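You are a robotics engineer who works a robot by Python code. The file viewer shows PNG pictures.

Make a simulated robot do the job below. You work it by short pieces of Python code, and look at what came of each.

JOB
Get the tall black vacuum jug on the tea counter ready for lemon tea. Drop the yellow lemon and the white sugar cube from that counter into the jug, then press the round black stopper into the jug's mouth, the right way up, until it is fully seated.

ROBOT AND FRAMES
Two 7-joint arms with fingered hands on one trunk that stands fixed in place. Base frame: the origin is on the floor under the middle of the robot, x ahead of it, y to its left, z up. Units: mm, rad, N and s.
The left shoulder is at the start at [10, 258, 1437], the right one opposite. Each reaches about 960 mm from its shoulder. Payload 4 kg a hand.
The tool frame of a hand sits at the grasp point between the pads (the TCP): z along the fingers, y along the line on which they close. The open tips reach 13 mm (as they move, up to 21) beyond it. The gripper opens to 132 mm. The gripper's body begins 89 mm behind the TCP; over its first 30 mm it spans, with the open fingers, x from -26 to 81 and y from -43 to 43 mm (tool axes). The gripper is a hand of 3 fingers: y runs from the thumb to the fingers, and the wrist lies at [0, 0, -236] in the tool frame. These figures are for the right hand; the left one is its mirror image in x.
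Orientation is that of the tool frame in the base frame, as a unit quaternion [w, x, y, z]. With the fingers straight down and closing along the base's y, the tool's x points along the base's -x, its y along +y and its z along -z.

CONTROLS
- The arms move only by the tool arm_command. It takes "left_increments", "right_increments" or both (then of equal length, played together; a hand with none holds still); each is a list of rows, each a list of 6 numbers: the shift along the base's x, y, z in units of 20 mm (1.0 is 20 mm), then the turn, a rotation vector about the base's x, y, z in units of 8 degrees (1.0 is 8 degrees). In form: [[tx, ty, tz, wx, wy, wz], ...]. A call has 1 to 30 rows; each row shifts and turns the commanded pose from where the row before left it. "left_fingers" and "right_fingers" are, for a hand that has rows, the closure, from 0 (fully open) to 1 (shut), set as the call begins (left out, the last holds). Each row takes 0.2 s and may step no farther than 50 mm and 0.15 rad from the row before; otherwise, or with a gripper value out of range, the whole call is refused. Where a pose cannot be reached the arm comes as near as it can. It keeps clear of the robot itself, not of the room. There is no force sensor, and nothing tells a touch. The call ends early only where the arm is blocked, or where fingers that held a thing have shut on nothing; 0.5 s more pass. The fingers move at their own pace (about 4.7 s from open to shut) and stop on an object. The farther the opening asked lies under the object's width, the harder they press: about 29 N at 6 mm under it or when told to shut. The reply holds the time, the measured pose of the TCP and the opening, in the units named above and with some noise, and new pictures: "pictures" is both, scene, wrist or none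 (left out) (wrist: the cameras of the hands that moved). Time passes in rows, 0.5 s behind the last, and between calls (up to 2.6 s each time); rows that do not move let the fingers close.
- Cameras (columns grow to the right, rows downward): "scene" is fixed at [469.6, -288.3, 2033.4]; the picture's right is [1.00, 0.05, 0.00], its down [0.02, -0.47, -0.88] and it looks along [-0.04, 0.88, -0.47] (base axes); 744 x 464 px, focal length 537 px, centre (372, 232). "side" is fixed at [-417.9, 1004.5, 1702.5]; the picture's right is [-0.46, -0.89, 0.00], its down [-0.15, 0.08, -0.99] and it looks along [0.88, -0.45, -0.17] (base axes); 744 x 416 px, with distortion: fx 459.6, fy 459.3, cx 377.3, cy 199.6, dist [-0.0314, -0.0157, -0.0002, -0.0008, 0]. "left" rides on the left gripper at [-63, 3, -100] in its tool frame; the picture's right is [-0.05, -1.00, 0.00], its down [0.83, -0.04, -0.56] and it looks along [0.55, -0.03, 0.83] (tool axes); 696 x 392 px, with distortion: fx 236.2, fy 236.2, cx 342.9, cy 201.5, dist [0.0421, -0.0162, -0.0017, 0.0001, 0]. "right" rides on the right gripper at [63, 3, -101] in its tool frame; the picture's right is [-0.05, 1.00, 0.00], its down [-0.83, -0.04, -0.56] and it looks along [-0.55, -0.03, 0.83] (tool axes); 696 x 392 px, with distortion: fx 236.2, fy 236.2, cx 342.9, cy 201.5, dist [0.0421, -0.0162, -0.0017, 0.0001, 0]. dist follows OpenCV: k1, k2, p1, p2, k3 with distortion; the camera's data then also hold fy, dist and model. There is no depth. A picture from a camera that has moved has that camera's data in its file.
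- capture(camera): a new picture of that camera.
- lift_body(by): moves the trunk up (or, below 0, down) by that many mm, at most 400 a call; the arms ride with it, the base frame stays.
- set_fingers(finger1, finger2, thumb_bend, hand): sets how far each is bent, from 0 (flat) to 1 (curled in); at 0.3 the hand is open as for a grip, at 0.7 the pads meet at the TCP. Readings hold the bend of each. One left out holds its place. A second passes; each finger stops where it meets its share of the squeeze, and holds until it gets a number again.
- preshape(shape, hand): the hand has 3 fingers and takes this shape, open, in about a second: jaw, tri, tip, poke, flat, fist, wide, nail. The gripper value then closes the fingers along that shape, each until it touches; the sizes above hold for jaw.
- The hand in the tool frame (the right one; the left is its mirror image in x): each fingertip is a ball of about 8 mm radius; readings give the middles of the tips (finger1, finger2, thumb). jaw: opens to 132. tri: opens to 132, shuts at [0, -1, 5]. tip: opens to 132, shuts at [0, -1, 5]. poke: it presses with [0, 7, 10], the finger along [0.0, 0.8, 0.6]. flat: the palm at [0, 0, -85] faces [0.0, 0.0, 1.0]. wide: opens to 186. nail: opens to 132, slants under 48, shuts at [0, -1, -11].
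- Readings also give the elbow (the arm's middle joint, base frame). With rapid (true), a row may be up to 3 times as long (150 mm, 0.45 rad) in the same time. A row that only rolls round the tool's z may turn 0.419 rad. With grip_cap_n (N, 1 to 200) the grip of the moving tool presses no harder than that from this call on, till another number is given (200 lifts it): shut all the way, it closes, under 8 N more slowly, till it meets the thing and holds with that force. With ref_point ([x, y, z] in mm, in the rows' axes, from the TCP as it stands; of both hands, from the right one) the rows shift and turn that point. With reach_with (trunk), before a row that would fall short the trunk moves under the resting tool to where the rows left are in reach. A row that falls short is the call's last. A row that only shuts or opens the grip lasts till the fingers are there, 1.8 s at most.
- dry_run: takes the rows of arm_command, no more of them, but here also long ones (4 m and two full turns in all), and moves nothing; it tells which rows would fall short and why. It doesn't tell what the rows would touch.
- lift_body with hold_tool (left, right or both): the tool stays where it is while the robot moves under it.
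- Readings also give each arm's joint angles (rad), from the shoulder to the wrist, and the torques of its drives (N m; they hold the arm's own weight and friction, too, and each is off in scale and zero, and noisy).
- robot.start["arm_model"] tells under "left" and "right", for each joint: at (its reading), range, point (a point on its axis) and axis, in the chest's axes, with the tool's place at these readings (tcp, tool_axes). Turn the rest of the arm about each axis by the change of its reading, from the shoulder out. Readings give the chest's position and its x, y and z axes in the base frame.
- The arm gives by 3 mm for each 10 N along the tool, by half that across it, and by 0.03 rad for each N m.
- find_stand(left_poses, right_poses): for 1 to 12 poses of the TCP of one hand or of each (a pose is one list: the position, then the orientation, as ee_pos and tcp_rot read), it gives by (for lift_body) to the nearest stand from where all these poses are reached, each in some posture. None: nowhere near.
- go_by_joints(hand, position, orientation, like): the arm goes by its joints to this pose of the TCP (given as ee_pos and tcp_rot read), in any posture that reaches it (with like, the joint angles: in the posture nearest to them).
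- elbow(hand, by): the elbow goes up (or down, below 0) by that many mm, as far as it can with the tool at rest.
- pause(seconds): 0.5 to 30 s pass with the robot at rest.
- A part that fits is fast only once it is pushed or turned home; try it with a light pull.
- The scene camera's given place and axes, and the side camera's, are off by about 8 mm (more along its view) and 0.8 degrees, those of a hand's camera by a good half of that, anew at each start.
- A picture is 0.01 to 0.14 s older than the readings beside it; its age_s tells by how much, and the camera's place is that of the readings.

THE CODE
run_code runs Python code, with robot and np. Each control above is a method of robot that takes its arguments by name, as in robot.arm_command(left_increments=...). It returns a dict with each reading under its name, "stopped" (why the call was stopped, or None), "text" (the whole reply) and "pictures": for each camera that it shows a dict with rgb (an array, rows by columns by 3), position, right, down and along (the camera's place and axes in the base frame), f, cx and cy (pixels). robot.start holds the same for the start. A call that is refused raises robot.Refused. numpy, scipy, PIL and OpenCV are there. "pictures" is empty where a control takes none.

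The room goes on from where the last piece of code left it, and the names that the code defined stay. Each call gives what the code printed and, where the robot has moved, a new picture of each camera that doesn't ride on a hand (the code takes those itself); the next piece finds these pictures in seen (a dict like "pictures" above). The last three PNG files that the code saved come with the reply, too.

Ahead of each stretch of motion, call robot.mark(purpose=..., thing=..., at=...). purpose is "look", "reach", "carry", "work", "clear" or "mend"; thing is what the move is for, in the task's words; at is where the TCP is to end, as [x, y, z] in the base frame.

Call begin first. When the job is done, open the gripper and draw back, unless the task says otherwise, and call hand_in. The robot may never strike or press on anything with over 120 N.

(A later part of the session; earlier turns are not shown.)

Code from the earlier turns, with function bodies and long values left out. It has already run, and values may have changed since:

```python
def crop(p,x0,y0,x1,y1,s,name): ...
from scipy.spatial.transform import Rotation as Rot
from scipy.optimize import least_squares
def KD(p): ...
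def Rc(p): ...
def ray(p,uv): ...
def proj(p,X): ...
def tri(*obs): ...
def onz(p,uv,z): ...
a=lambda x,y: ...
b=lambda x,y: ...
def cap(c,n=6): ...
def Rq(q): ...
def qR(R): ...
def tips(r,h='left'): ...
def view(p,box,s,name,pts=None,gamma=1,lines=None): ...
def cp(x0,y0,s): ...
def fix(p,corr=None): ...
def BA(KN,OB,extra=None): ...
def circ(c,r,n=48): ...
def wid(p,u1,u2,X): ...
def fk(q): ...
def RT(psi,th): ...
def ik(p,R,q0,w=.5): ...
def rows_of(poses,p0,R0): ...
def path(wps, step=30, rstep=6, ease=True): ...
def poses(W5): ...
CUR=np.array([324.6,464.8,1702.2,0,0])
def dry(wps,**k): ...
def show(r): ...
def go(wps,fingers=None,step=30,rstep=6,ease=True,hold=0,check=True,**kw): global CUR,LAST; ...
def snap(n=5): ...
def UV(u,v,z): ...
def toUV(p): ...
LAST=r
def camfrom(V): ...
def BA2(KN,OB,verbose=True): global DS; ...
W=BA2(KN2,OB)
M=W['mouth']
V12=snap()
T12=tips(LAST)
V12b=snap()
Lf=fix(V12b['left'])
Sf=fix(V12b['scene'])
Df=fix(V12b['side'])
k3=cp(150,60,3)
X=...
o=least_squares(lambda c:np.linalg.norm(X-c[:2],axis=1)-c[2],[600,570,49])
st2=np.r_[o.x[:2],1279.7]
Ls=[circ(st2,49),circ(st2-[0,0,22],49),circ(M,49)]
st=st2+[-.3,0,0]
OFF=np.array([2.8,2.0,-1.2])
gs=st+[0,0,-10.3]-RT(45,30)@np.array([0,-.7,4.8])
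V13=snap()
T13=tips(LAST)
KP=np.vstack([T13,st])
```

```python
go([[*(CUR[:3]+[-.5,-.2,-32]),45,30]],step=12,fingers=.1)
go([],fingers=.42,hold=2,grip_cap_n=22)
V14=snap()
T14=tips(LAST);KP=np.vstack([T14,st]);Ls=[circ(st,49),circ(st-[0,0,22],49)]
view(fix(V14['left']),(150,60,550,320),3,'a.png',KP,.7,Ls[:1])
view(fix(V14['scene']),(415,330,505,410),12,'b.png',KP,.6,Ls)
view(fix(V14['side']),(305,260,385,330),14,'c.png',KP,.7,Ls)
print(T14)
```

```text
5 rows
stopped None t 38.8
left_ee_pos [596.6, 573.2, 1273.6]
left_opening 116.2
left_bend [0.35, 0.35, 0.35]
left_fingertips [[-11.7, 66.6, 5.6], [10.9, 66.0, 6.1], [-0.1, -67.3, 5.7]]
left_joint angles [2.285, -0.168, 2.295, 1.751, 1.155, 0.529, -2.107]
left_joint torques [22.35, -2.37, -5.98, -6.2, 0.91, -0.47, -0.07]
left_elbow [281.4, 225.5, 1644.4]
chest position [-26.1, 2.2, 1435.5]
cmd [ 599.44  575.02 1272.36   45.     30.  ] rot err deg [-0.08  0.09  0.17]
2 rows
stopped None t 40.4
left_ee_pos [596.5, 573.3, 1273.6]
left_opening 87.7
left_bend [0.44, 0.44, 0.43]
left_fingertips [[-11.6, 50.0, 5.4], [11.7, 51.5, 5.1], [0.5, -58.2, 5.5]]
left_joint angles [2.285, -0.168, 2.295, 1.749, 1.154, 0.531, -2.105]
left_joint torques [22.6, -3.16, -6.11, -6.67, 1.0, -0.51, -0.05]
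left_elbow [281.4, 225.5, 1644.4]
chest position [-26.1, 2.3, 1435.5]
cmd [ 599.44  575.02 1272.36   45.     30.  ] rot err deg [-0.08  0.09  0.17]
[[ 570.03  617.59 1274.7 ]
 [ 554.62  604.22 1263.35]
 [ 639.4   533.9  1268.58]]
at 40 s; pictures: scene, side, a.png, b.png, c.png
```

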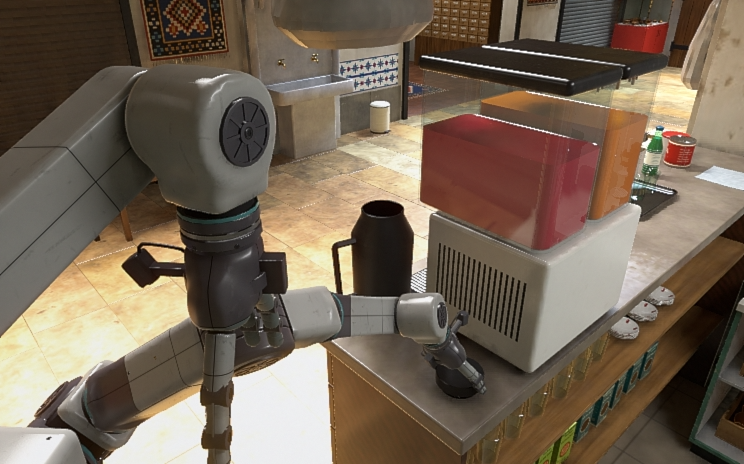

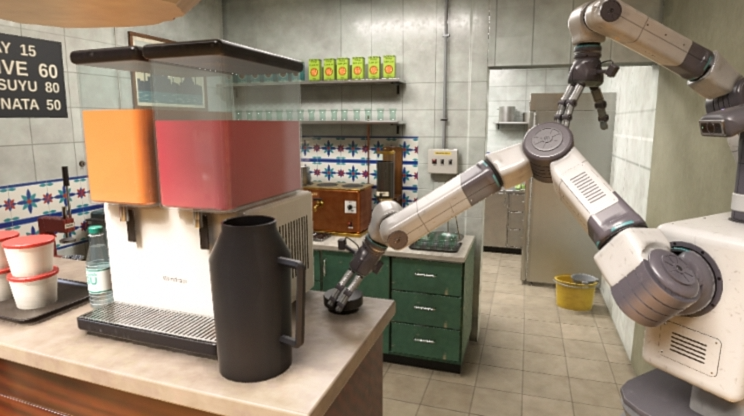

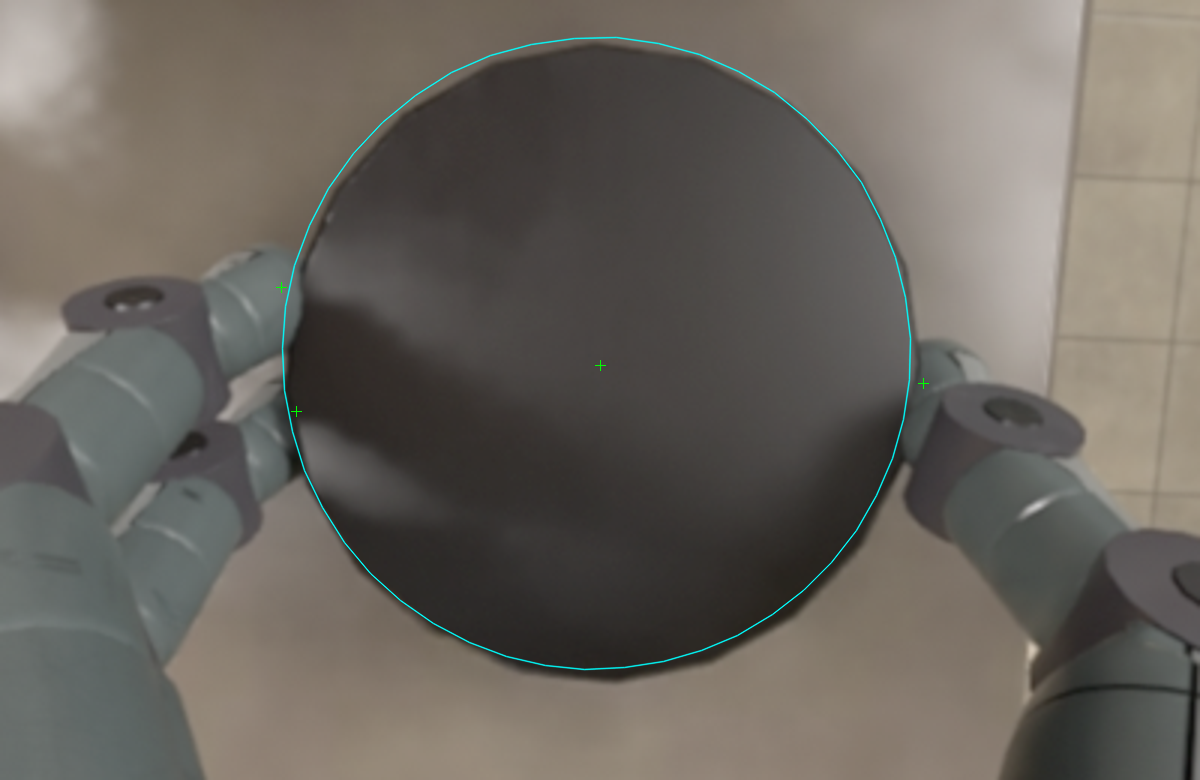

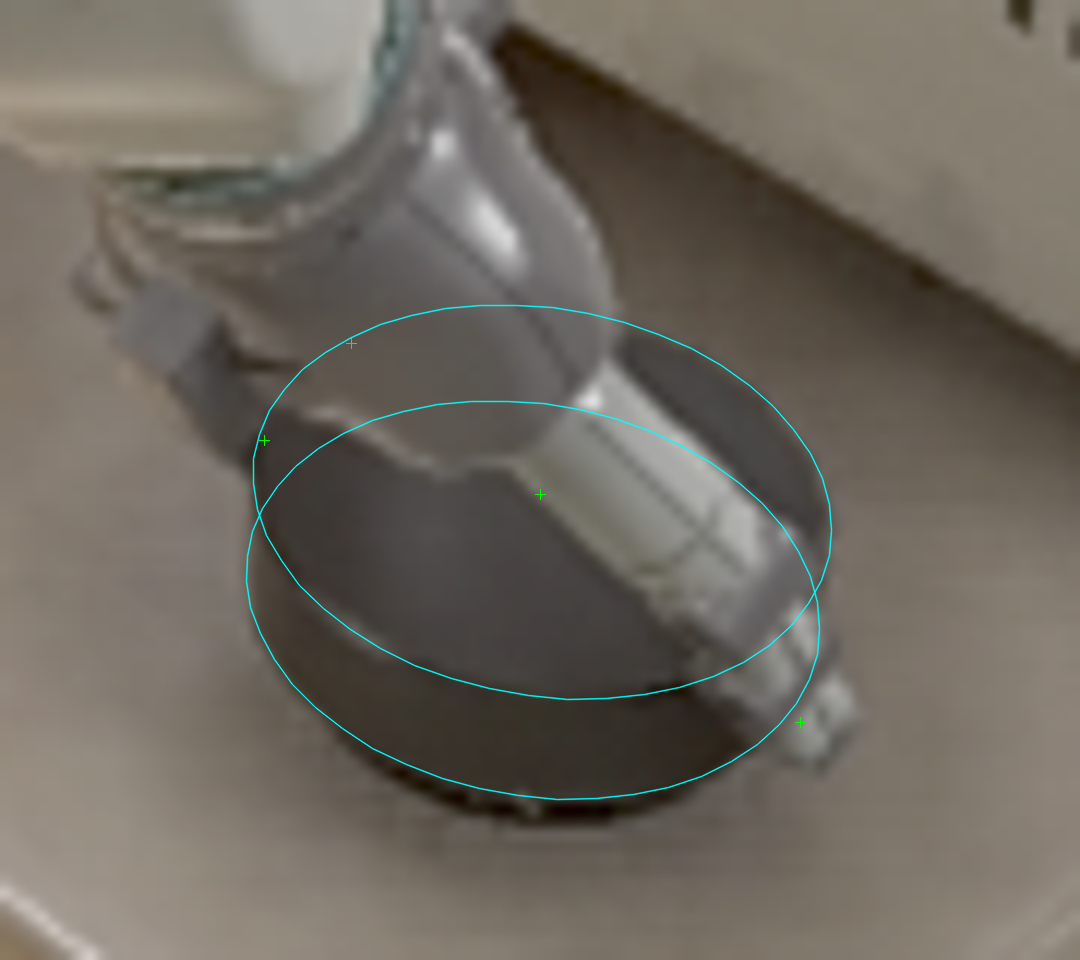

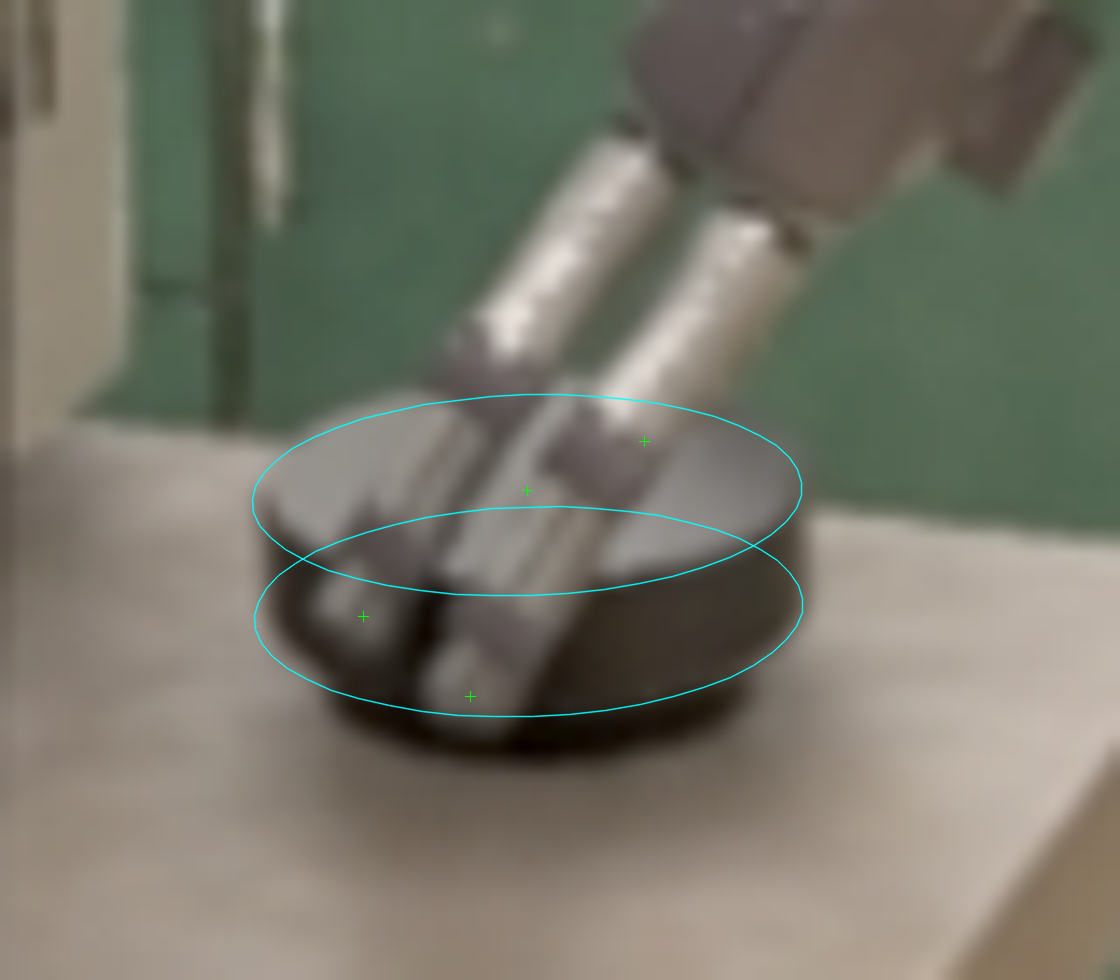

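```python
rel=np.array([3.6,-.1,6.1])
d=M+[0,0,37+9]-rel+OFF
print(d,toUV(d))
robot.mark(purpose='carry',thing='round black stopper',at=[float(x) for x in M+[0,0,22]-rel])
go([[*UV(832,-14,1330),45,30],[*UV(845,45,1490),46,30],[*UV(868,160,1586),48,30],[*UV(887,268,1584),50,30],[*d,50,30]],fingers=.5,step=26)
V15=snap(8)
T15=tips(LAST);top=np.array(LAST['left_ee_pos'])+rel;KP=np.vstack([T15,top]);Ls=[circ(top,49),circ(top-[0,0,22],49),circ(M,49)]
view(fix(V15['left']),(150,60,550,320),3,'a.png',KP,.7,[Ls[0],Ls[2]])
view(fix(V15['scene']),(345,160,425,240),13,'b.png',KP,.6,Ls)
view(fix(V15['side']),(205,170,295,245),13,'c.png',KP,.7,Ls)
```

```text
[ 428.15  831.99 1564.26] [ 891.05  285.55 1564.26]
22 rows
stopped None t 45.9
left_ee_pos [425.8, 829.9, 1567.6]
left_opening 87.6
left_bend [0.44, 0.44, 0.43]
left_fingertips [[-11.6, 50.0, 5.4], [11.7, 51.5, 5.1], [0.5, -58.2, 5.5]]
left_joint angles [2.534, 0.321, 1.7, 1.04, 0.815, 1.218, -2.087]
left_joint torques [15.74, -12.45, -3.9, -7.95, 1.19, -0.5, -0.07]
left_elbow [191.6, 396.0, 1691.6]
chest position [-27.2, 2.9, 1436.6]
cmd [ 428.15  831.99 1564.26   50.     30.  ] rot err deg [ 0.01  0.22 -0.11]
at 46 s; pictures: scene, side, a.png, b.png, c.png
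```

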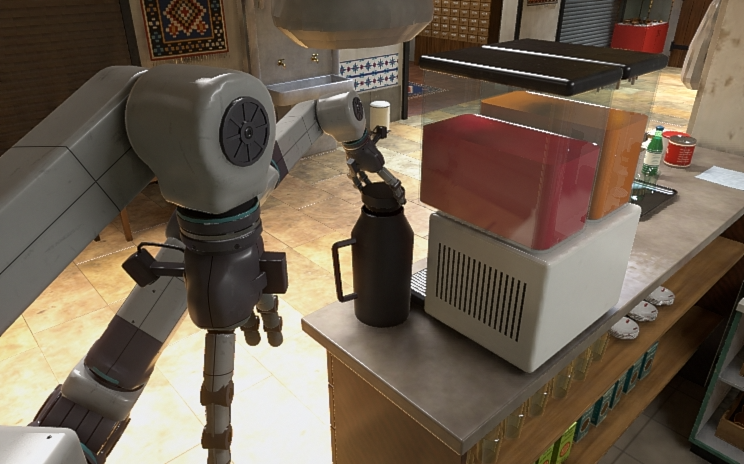

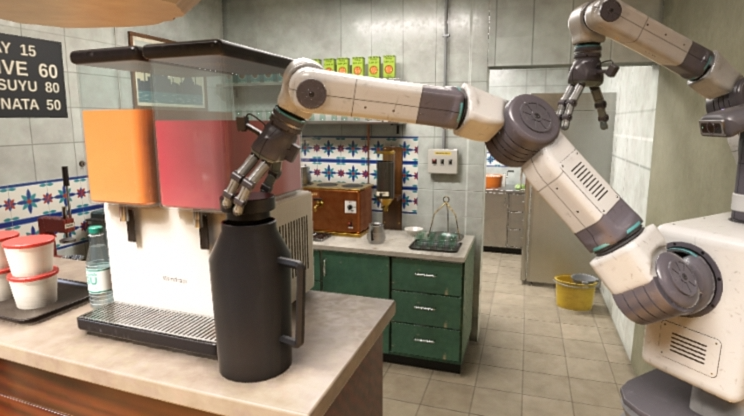

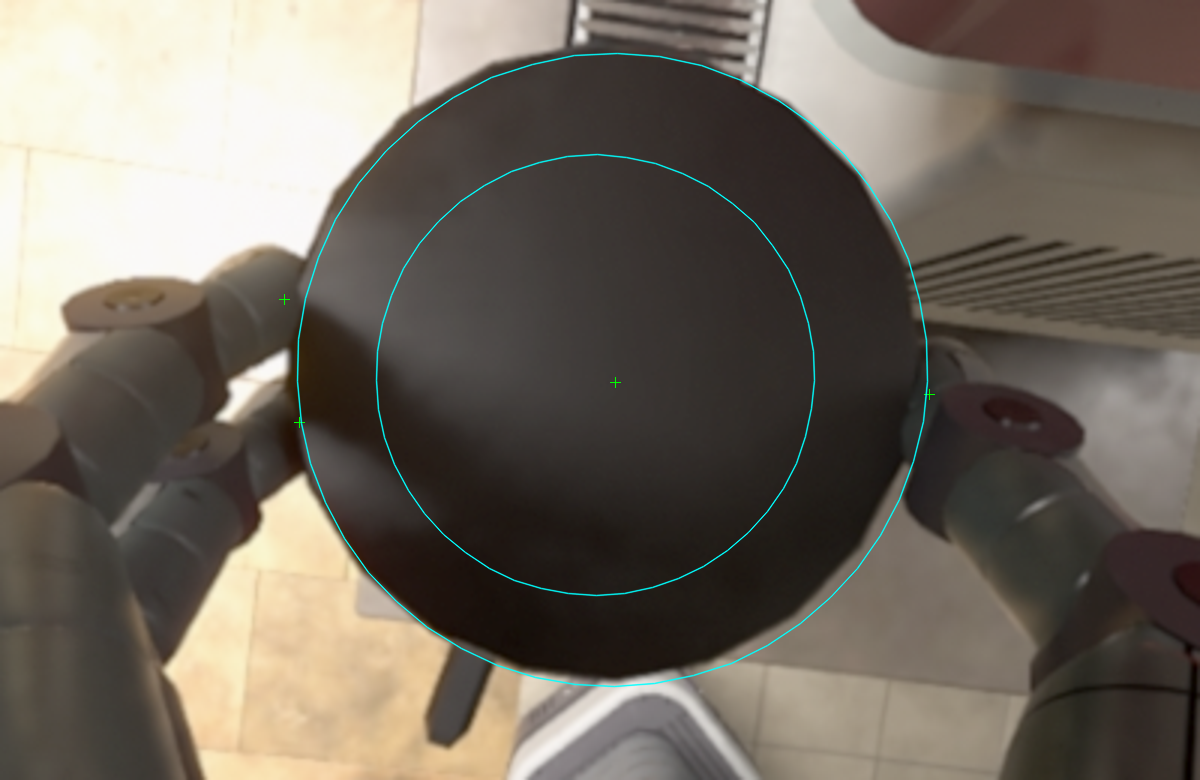

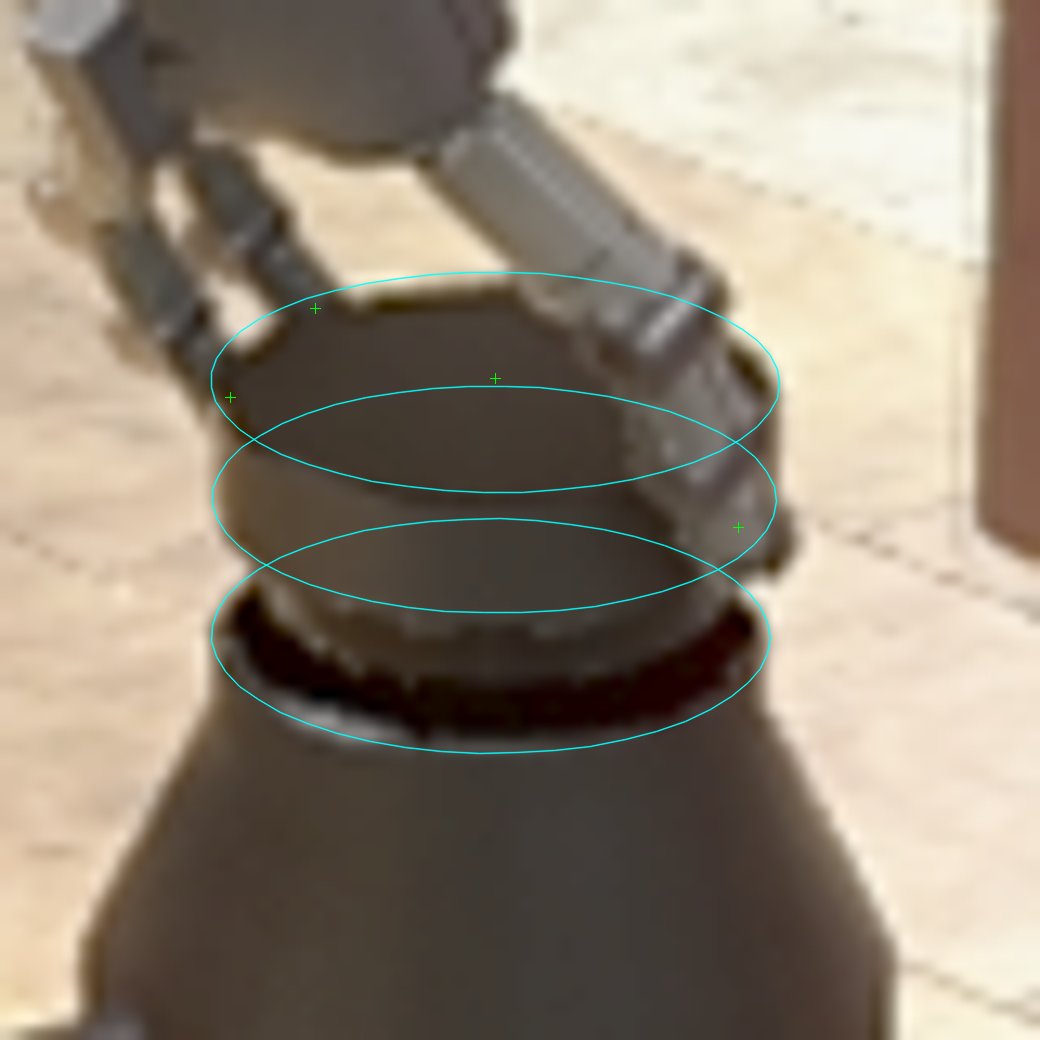

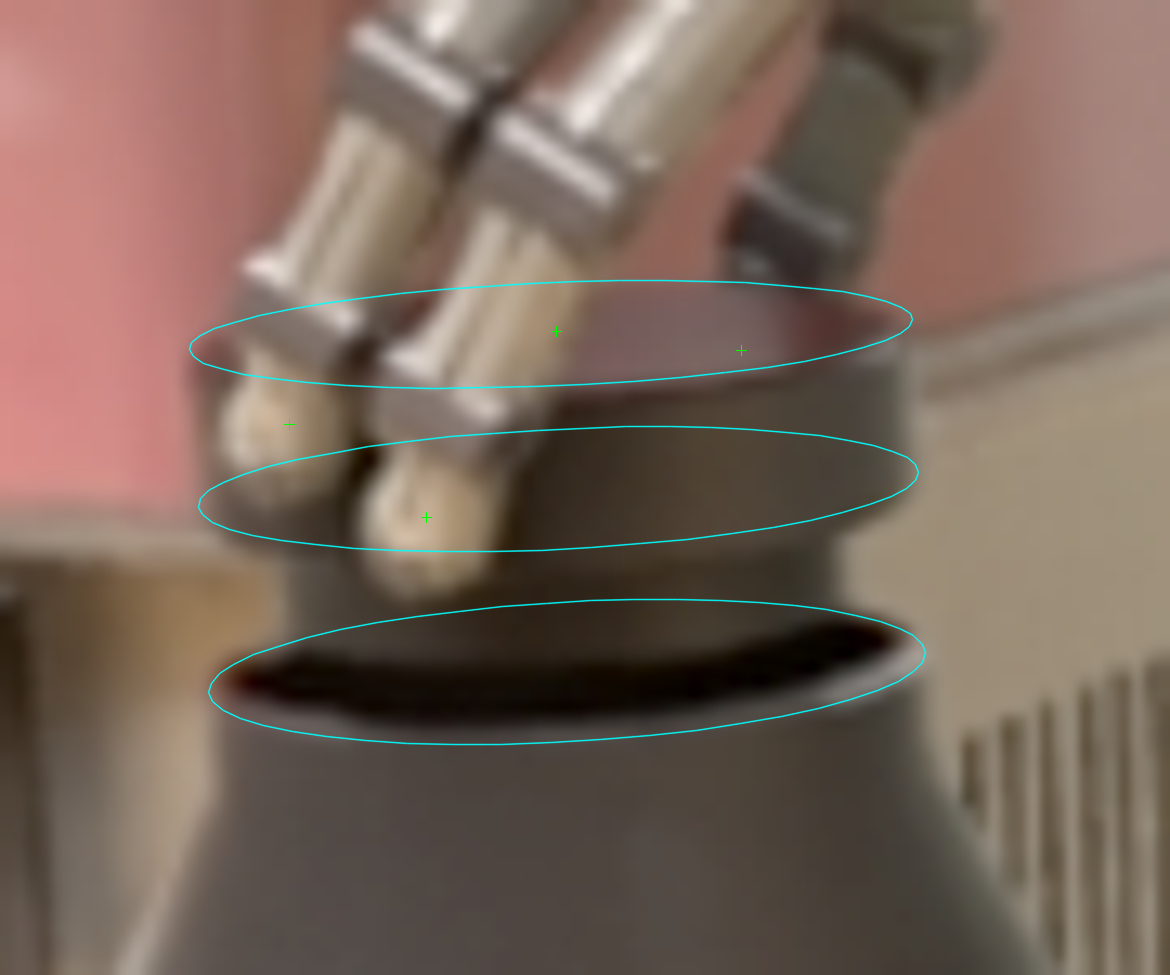

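```python
def jac(q):
    q=np.array(q,float);p0,R0_,_=fk(q);J=np.zeros((6,7))
    for i in range(7):
        dq=np.zeros(7);dq[i]=1e-4;p,R,_=fk(q+dq)
        J[:3,i]=(p-p0)/1e-4/1000;J[3:,i]=Rot.from_matrix(R@R0_.T).as_rotvec()/1e-4
    return J
TAU0=np.array(V15['r']['left_joint torques'])
def force(r,tau0=None):
    J=jac(r['left_joint angles']);dt=np.array(r['left_joint torques'])-(TAU0 if tau0 is None else tau0)
    w=1/np.array([.7,.6,.3,.5,.15,.1,.06])
    return np.linalg.lstsq(J[:3].T*w[:,None],dt*w,rcond=None)[0]
robot.mark(purpose='work',thing='round black stopper',at=[425.0,829.5,1541.5])
c0=CUR[:3].copy()
go([[*(c0+[-.8,-.4,-8]),50,30],[*(c0+[-.8,-.4,-28]),50,30]],step=4,grip_cap_n=29)
print('F',force(LAST))
def look():
    V=snap(8)
    top=M+[0,0,22];Ls=[circ(top,49),circ(M,49)];KP=tips(LAST)
    view(fix(V['left']),(150,60,550,320),3,'a.png',KP,.7,Ls[:1])
    view(fix(V['scene']),(345,160,425,240),13,'b.png',KP,.5,[L[::1][:1] for L in Ls]+[Ls[0]])
    view(fix(V['side']),(205,170,295,245),13,'c.png',KP,.6,[Ls[0]])
    return V
V16=look()
```

```text
9 rows
stopped None t 47.9
left_ee_pos [425.6, 828.7, 1542.8]
left_opening 86.5
left_bend [0.44, 0.44, 0.42]
left_fingertips [[-11.6, 50.0, 5.4], [11.7, 51.5, 5.1], [0.7, -56.2, 4.3]]
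left_joint angles [2.531, 0.295, 1.73, 1.136, 0.824, 1.143, -2.126]
left_joint torques [12.07, -8.44, -2.0, -4.34, 0.12, 0.66, -0.09]
left_elbow [195.3, 388.8, 1695.1]
chest position [-28.3, 2.5, 1436.2]
cmd [ 427.35  831.59 1536.26   50.     30.  ] rot err deg [ 0.37 -0.02 -0.05]
F [-0.26 -1.1  -9.  ]
at 48 s; pictures: scene, side, a.png, b.png, c.png
```

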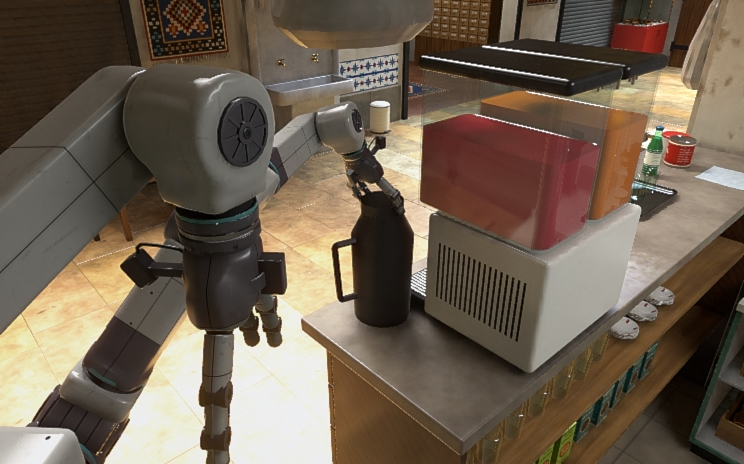

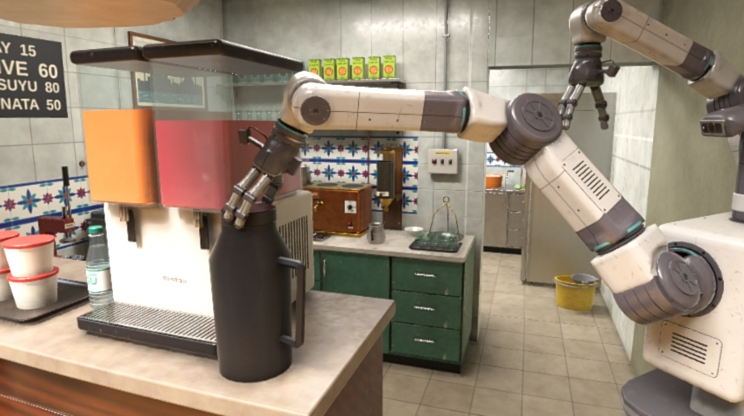

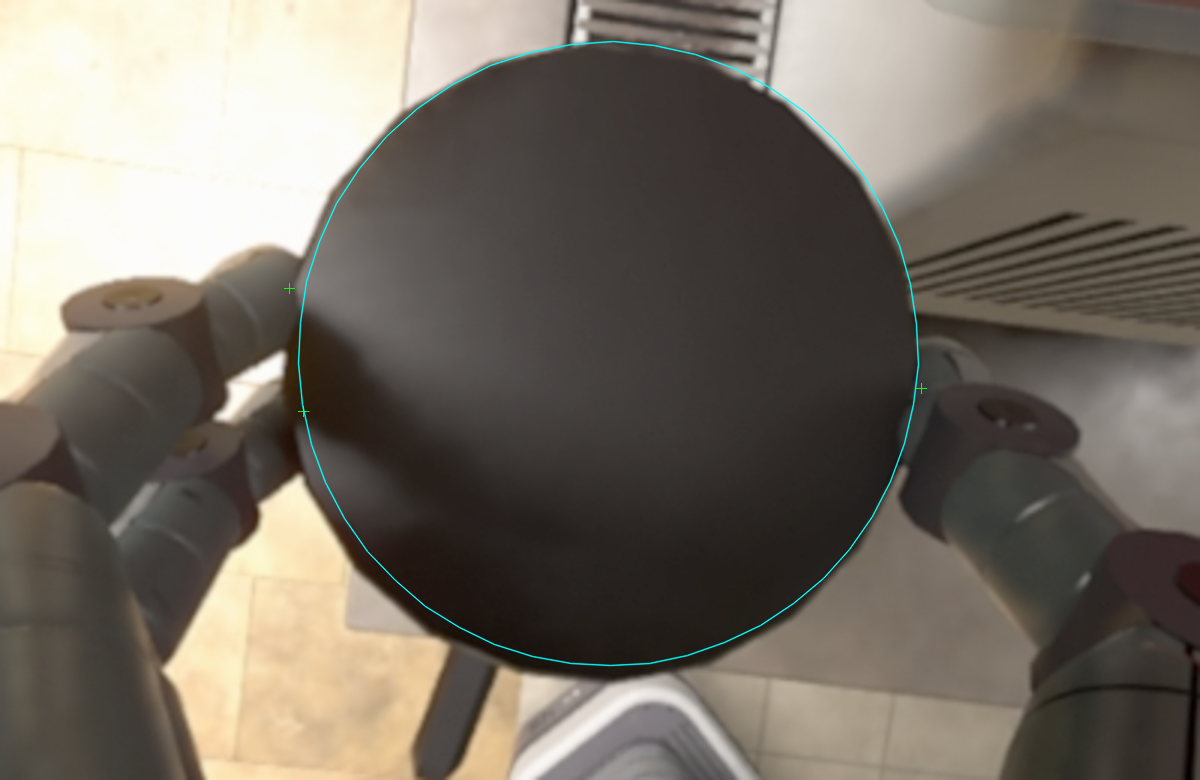

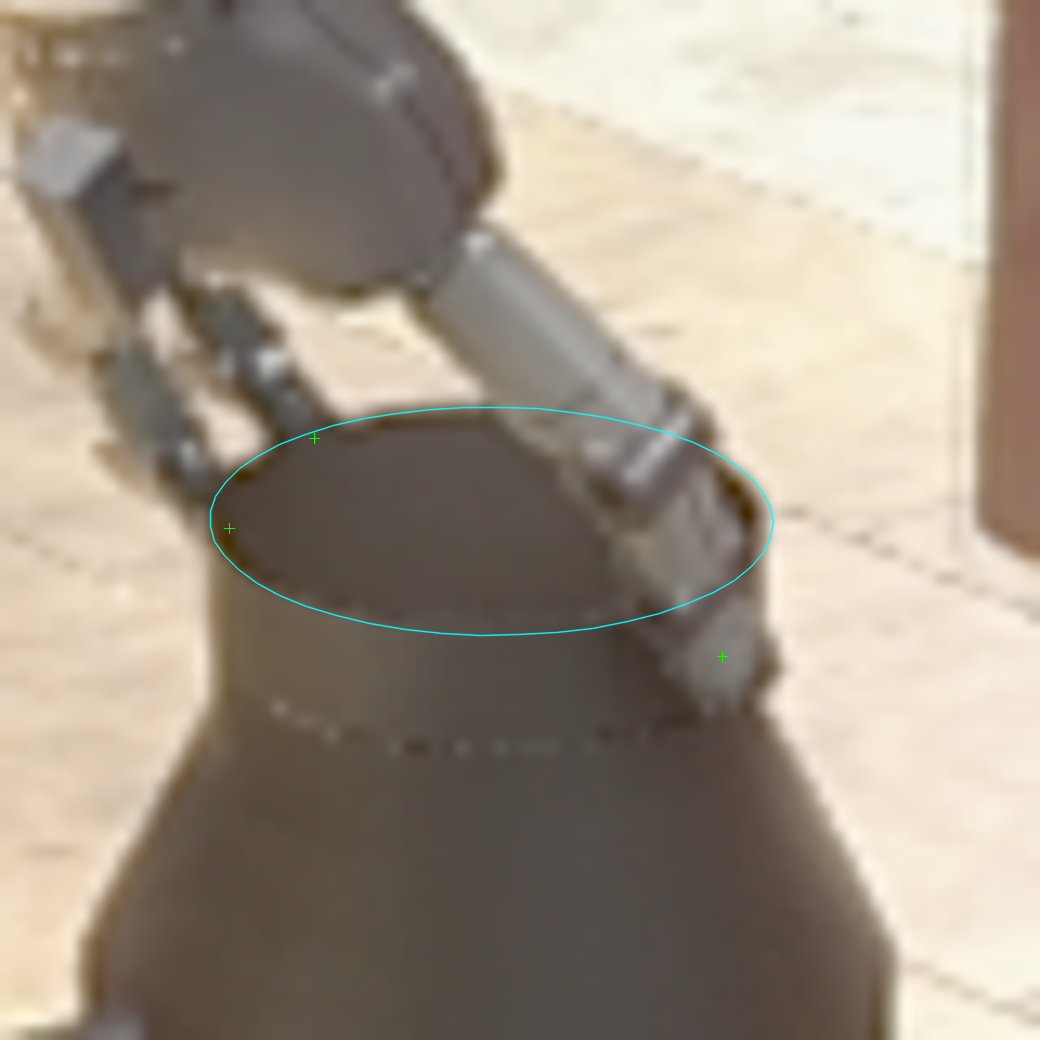

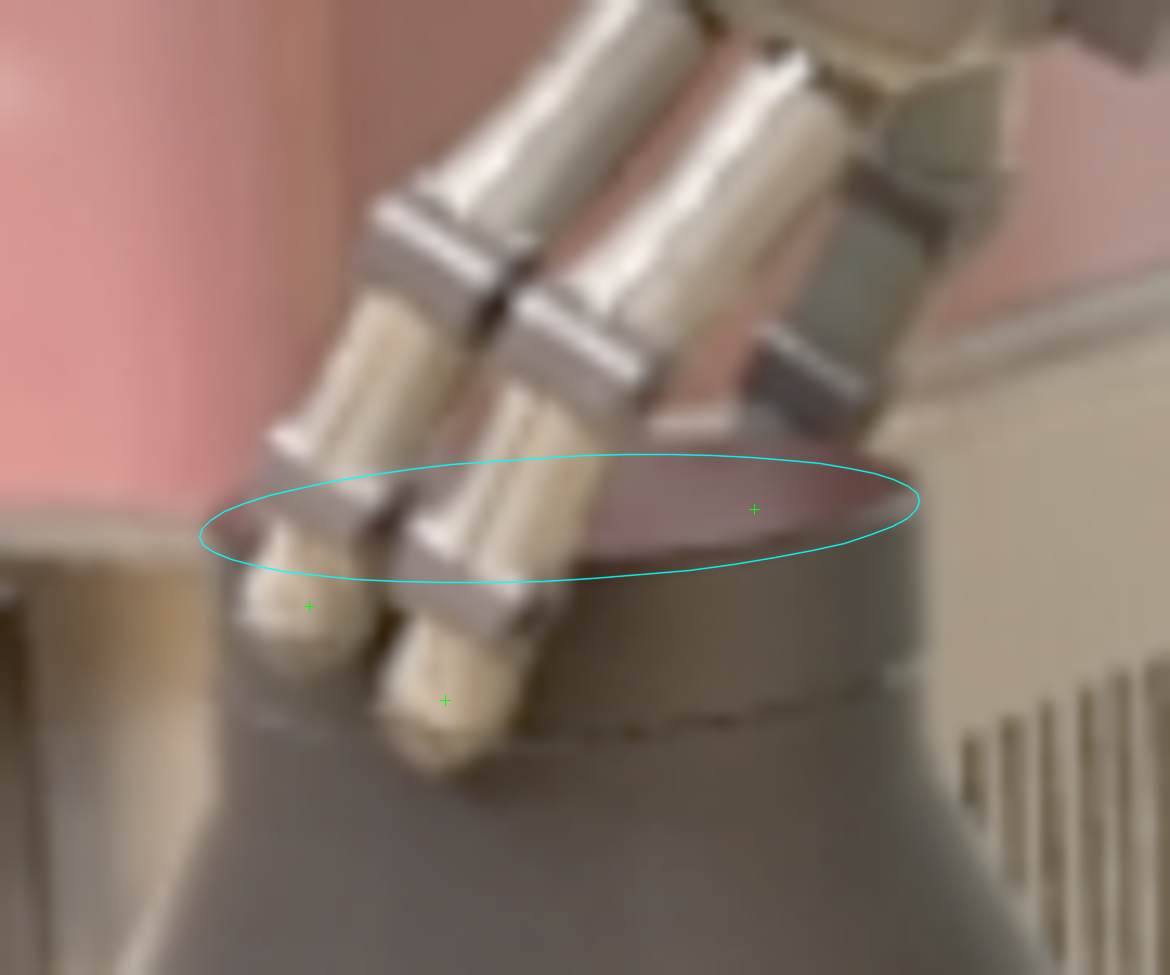

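```python
go([[*(CUR[:3]+[0,0,-8]),50,30]],step=2,ease=False,hold=1)
print('F',force(LAST))
V17=look()
```

```text
5 rows
stopped None t 49.0
left_ee_pos [424.9, 827.5, 1542.1]
left_opening 86.4
left_bend [0.44, 0.44, 0.43]
left_fingertips [[-11.6, 50.0, 5.4], [11.7, 51.5, 5.1], [0.7, -56.2, 4.3]]
left_joint angles [2.532, 0.29, 1.735, 1.155, 0.829, 1.122, -2.135]
left_joint torques [5.89, -2.35, -0.03, 1.29, -1.89, 2.58, -0.1]
left_elbow [192.7, 384.1, 1695.0]
chest position [-28.3, 0.8, 1437.0]
cmd [ 427.35  831.59 1528.26   50.     30.  ] rot err deg [ 0.84 -0.44 -0.11]
F [ -2.93  -3.5  -22.13]
at 49 s; pictures: scene, side, a.png, b.png, c.png
```

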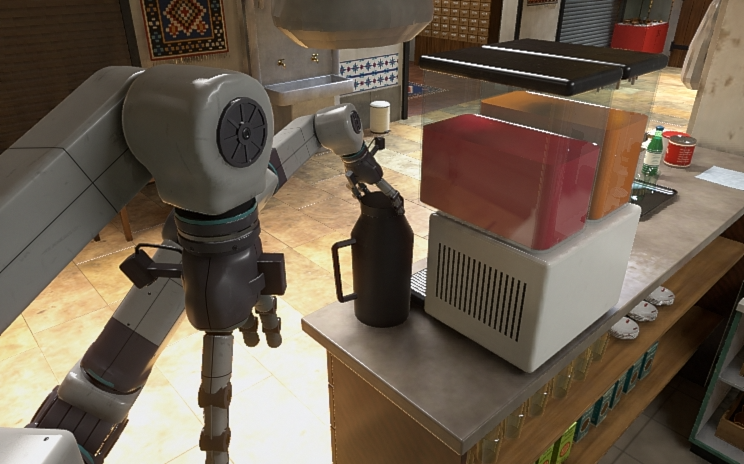

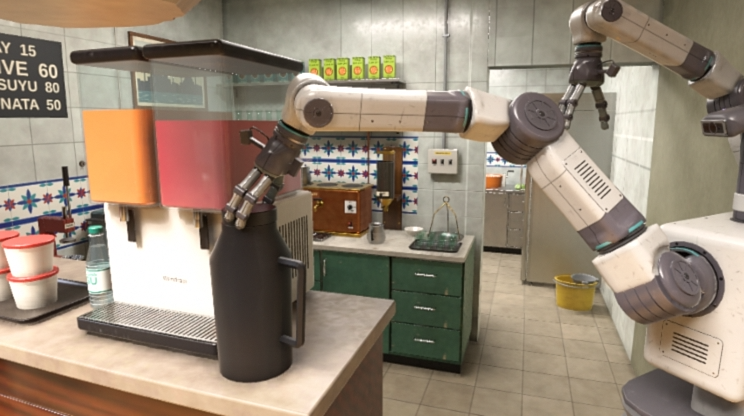

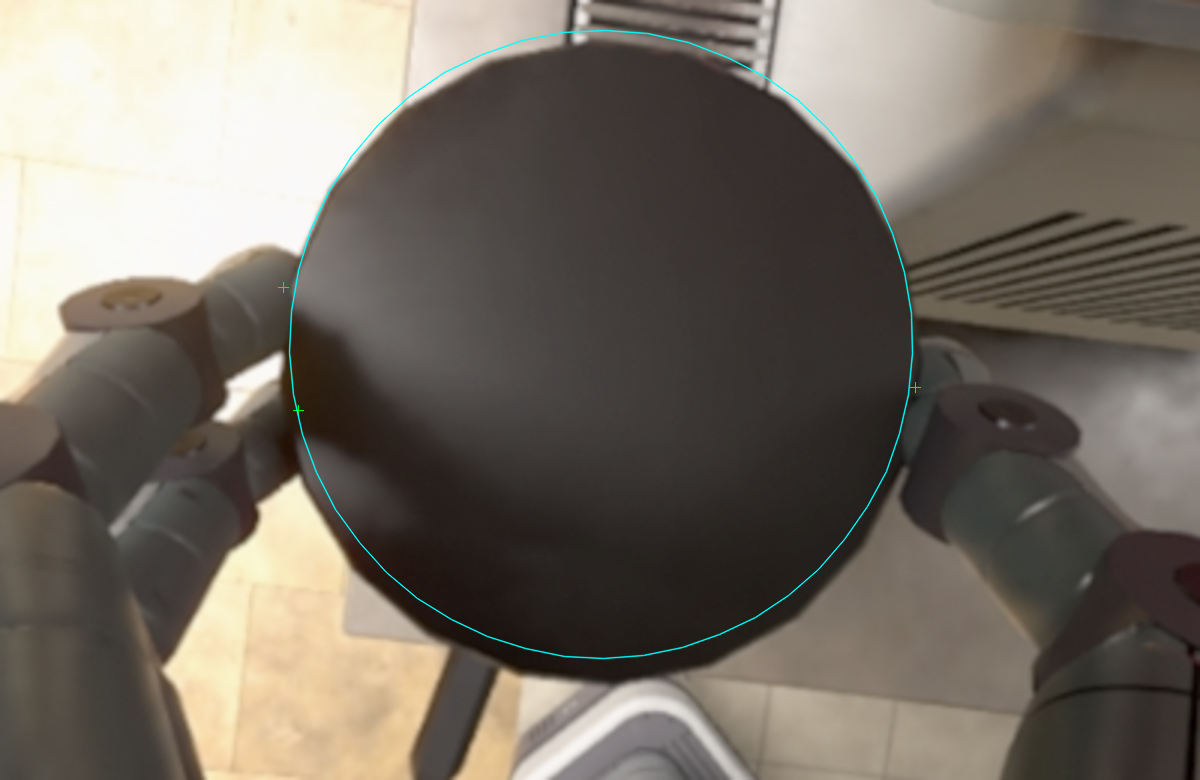

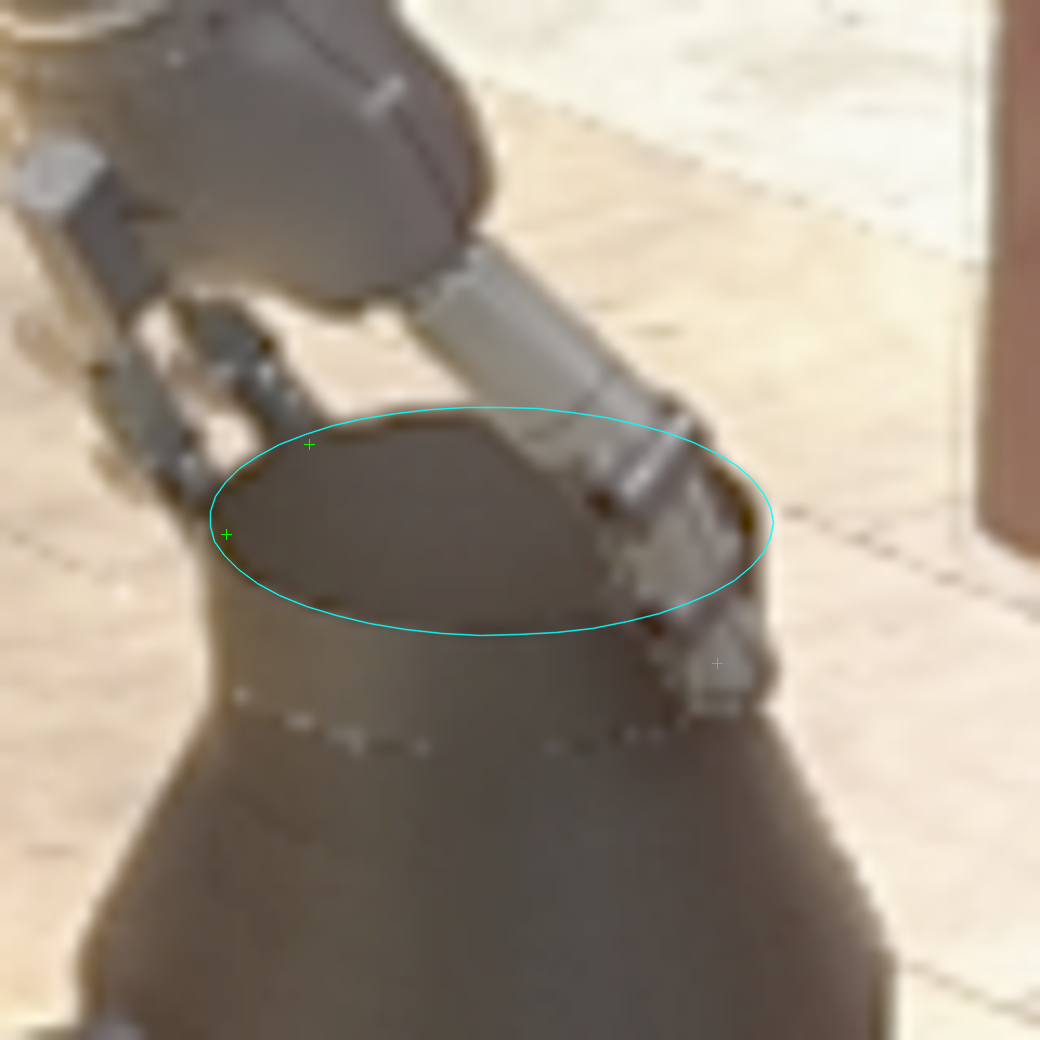

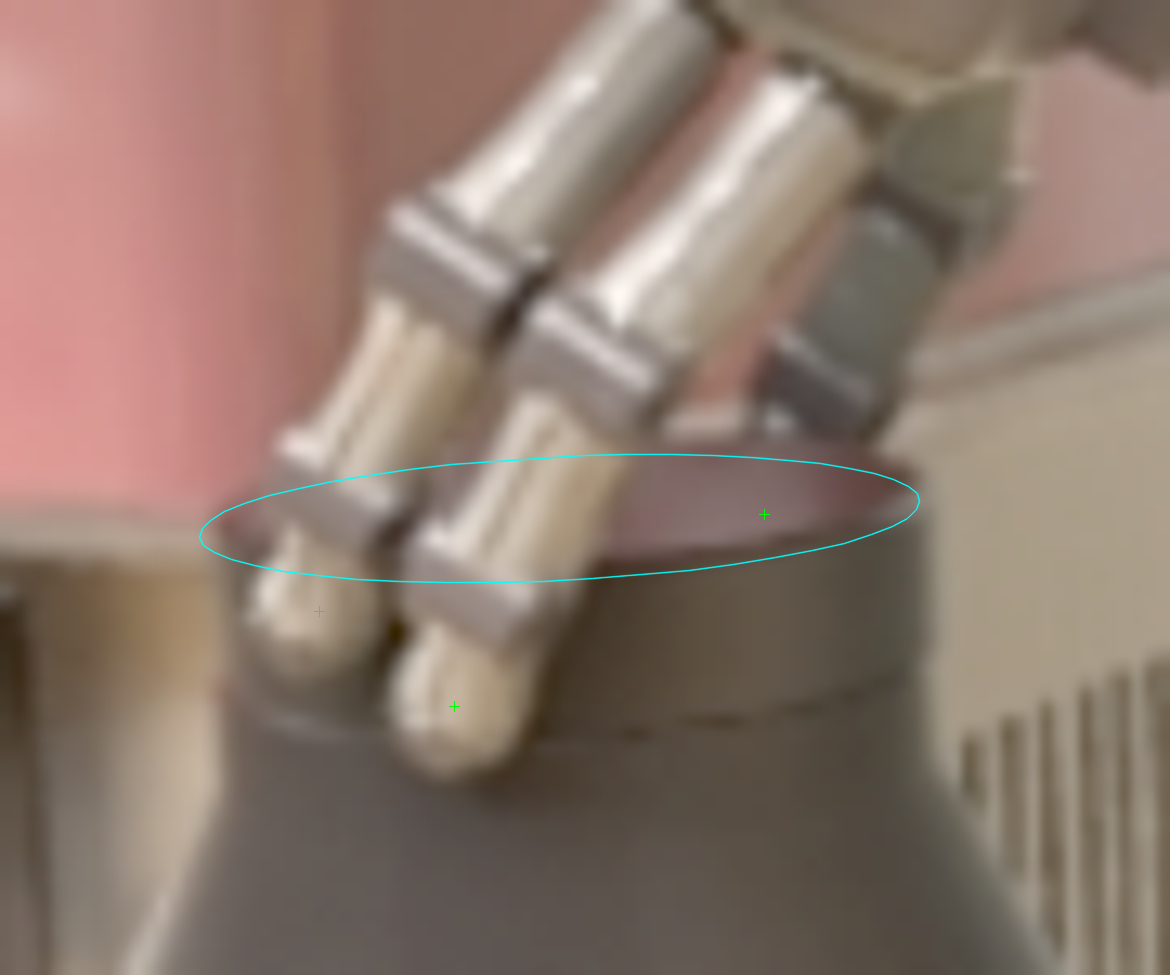

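```python
go([[*(CUR[:3]+[2.8,4.4,-10]),50,30]],step=2.3,ease=False,hold=1)
print('F',force(LAST))
V18=look()
```

```text
6 rows
stopped None t 50.3
left_ee_pos [425.8, 827.5, 1541.3]
left_opening 85.9
left_bend [0.44, 0.44, 0.43]
left_fingertips [[-11.6, 50.0, 5.4], [11.7, 51.5, 5.1], [0.7, -56.2, 4.3]]
left_joint angles [2.524, 0.298, 1.74, 1.145, 0.836, 1.114, -2.133]
left_joint torques [0.34, 1.72, 2.74, 4.95, -2.6, 2.93, -0.09]
left_elbow [198.3, 389.6, 1690.3]
chest position [-31.5, -2.8, 1436.1]
cmd [ 430.15  835.99 1518.26   50.     30.  ] rot err deg [ 1.09 -0.72 -0.08]
F [  1.04  -0.15 -32.8 ]
at 50 s; pictures: scene, side, a.png, b.png, c.png
```

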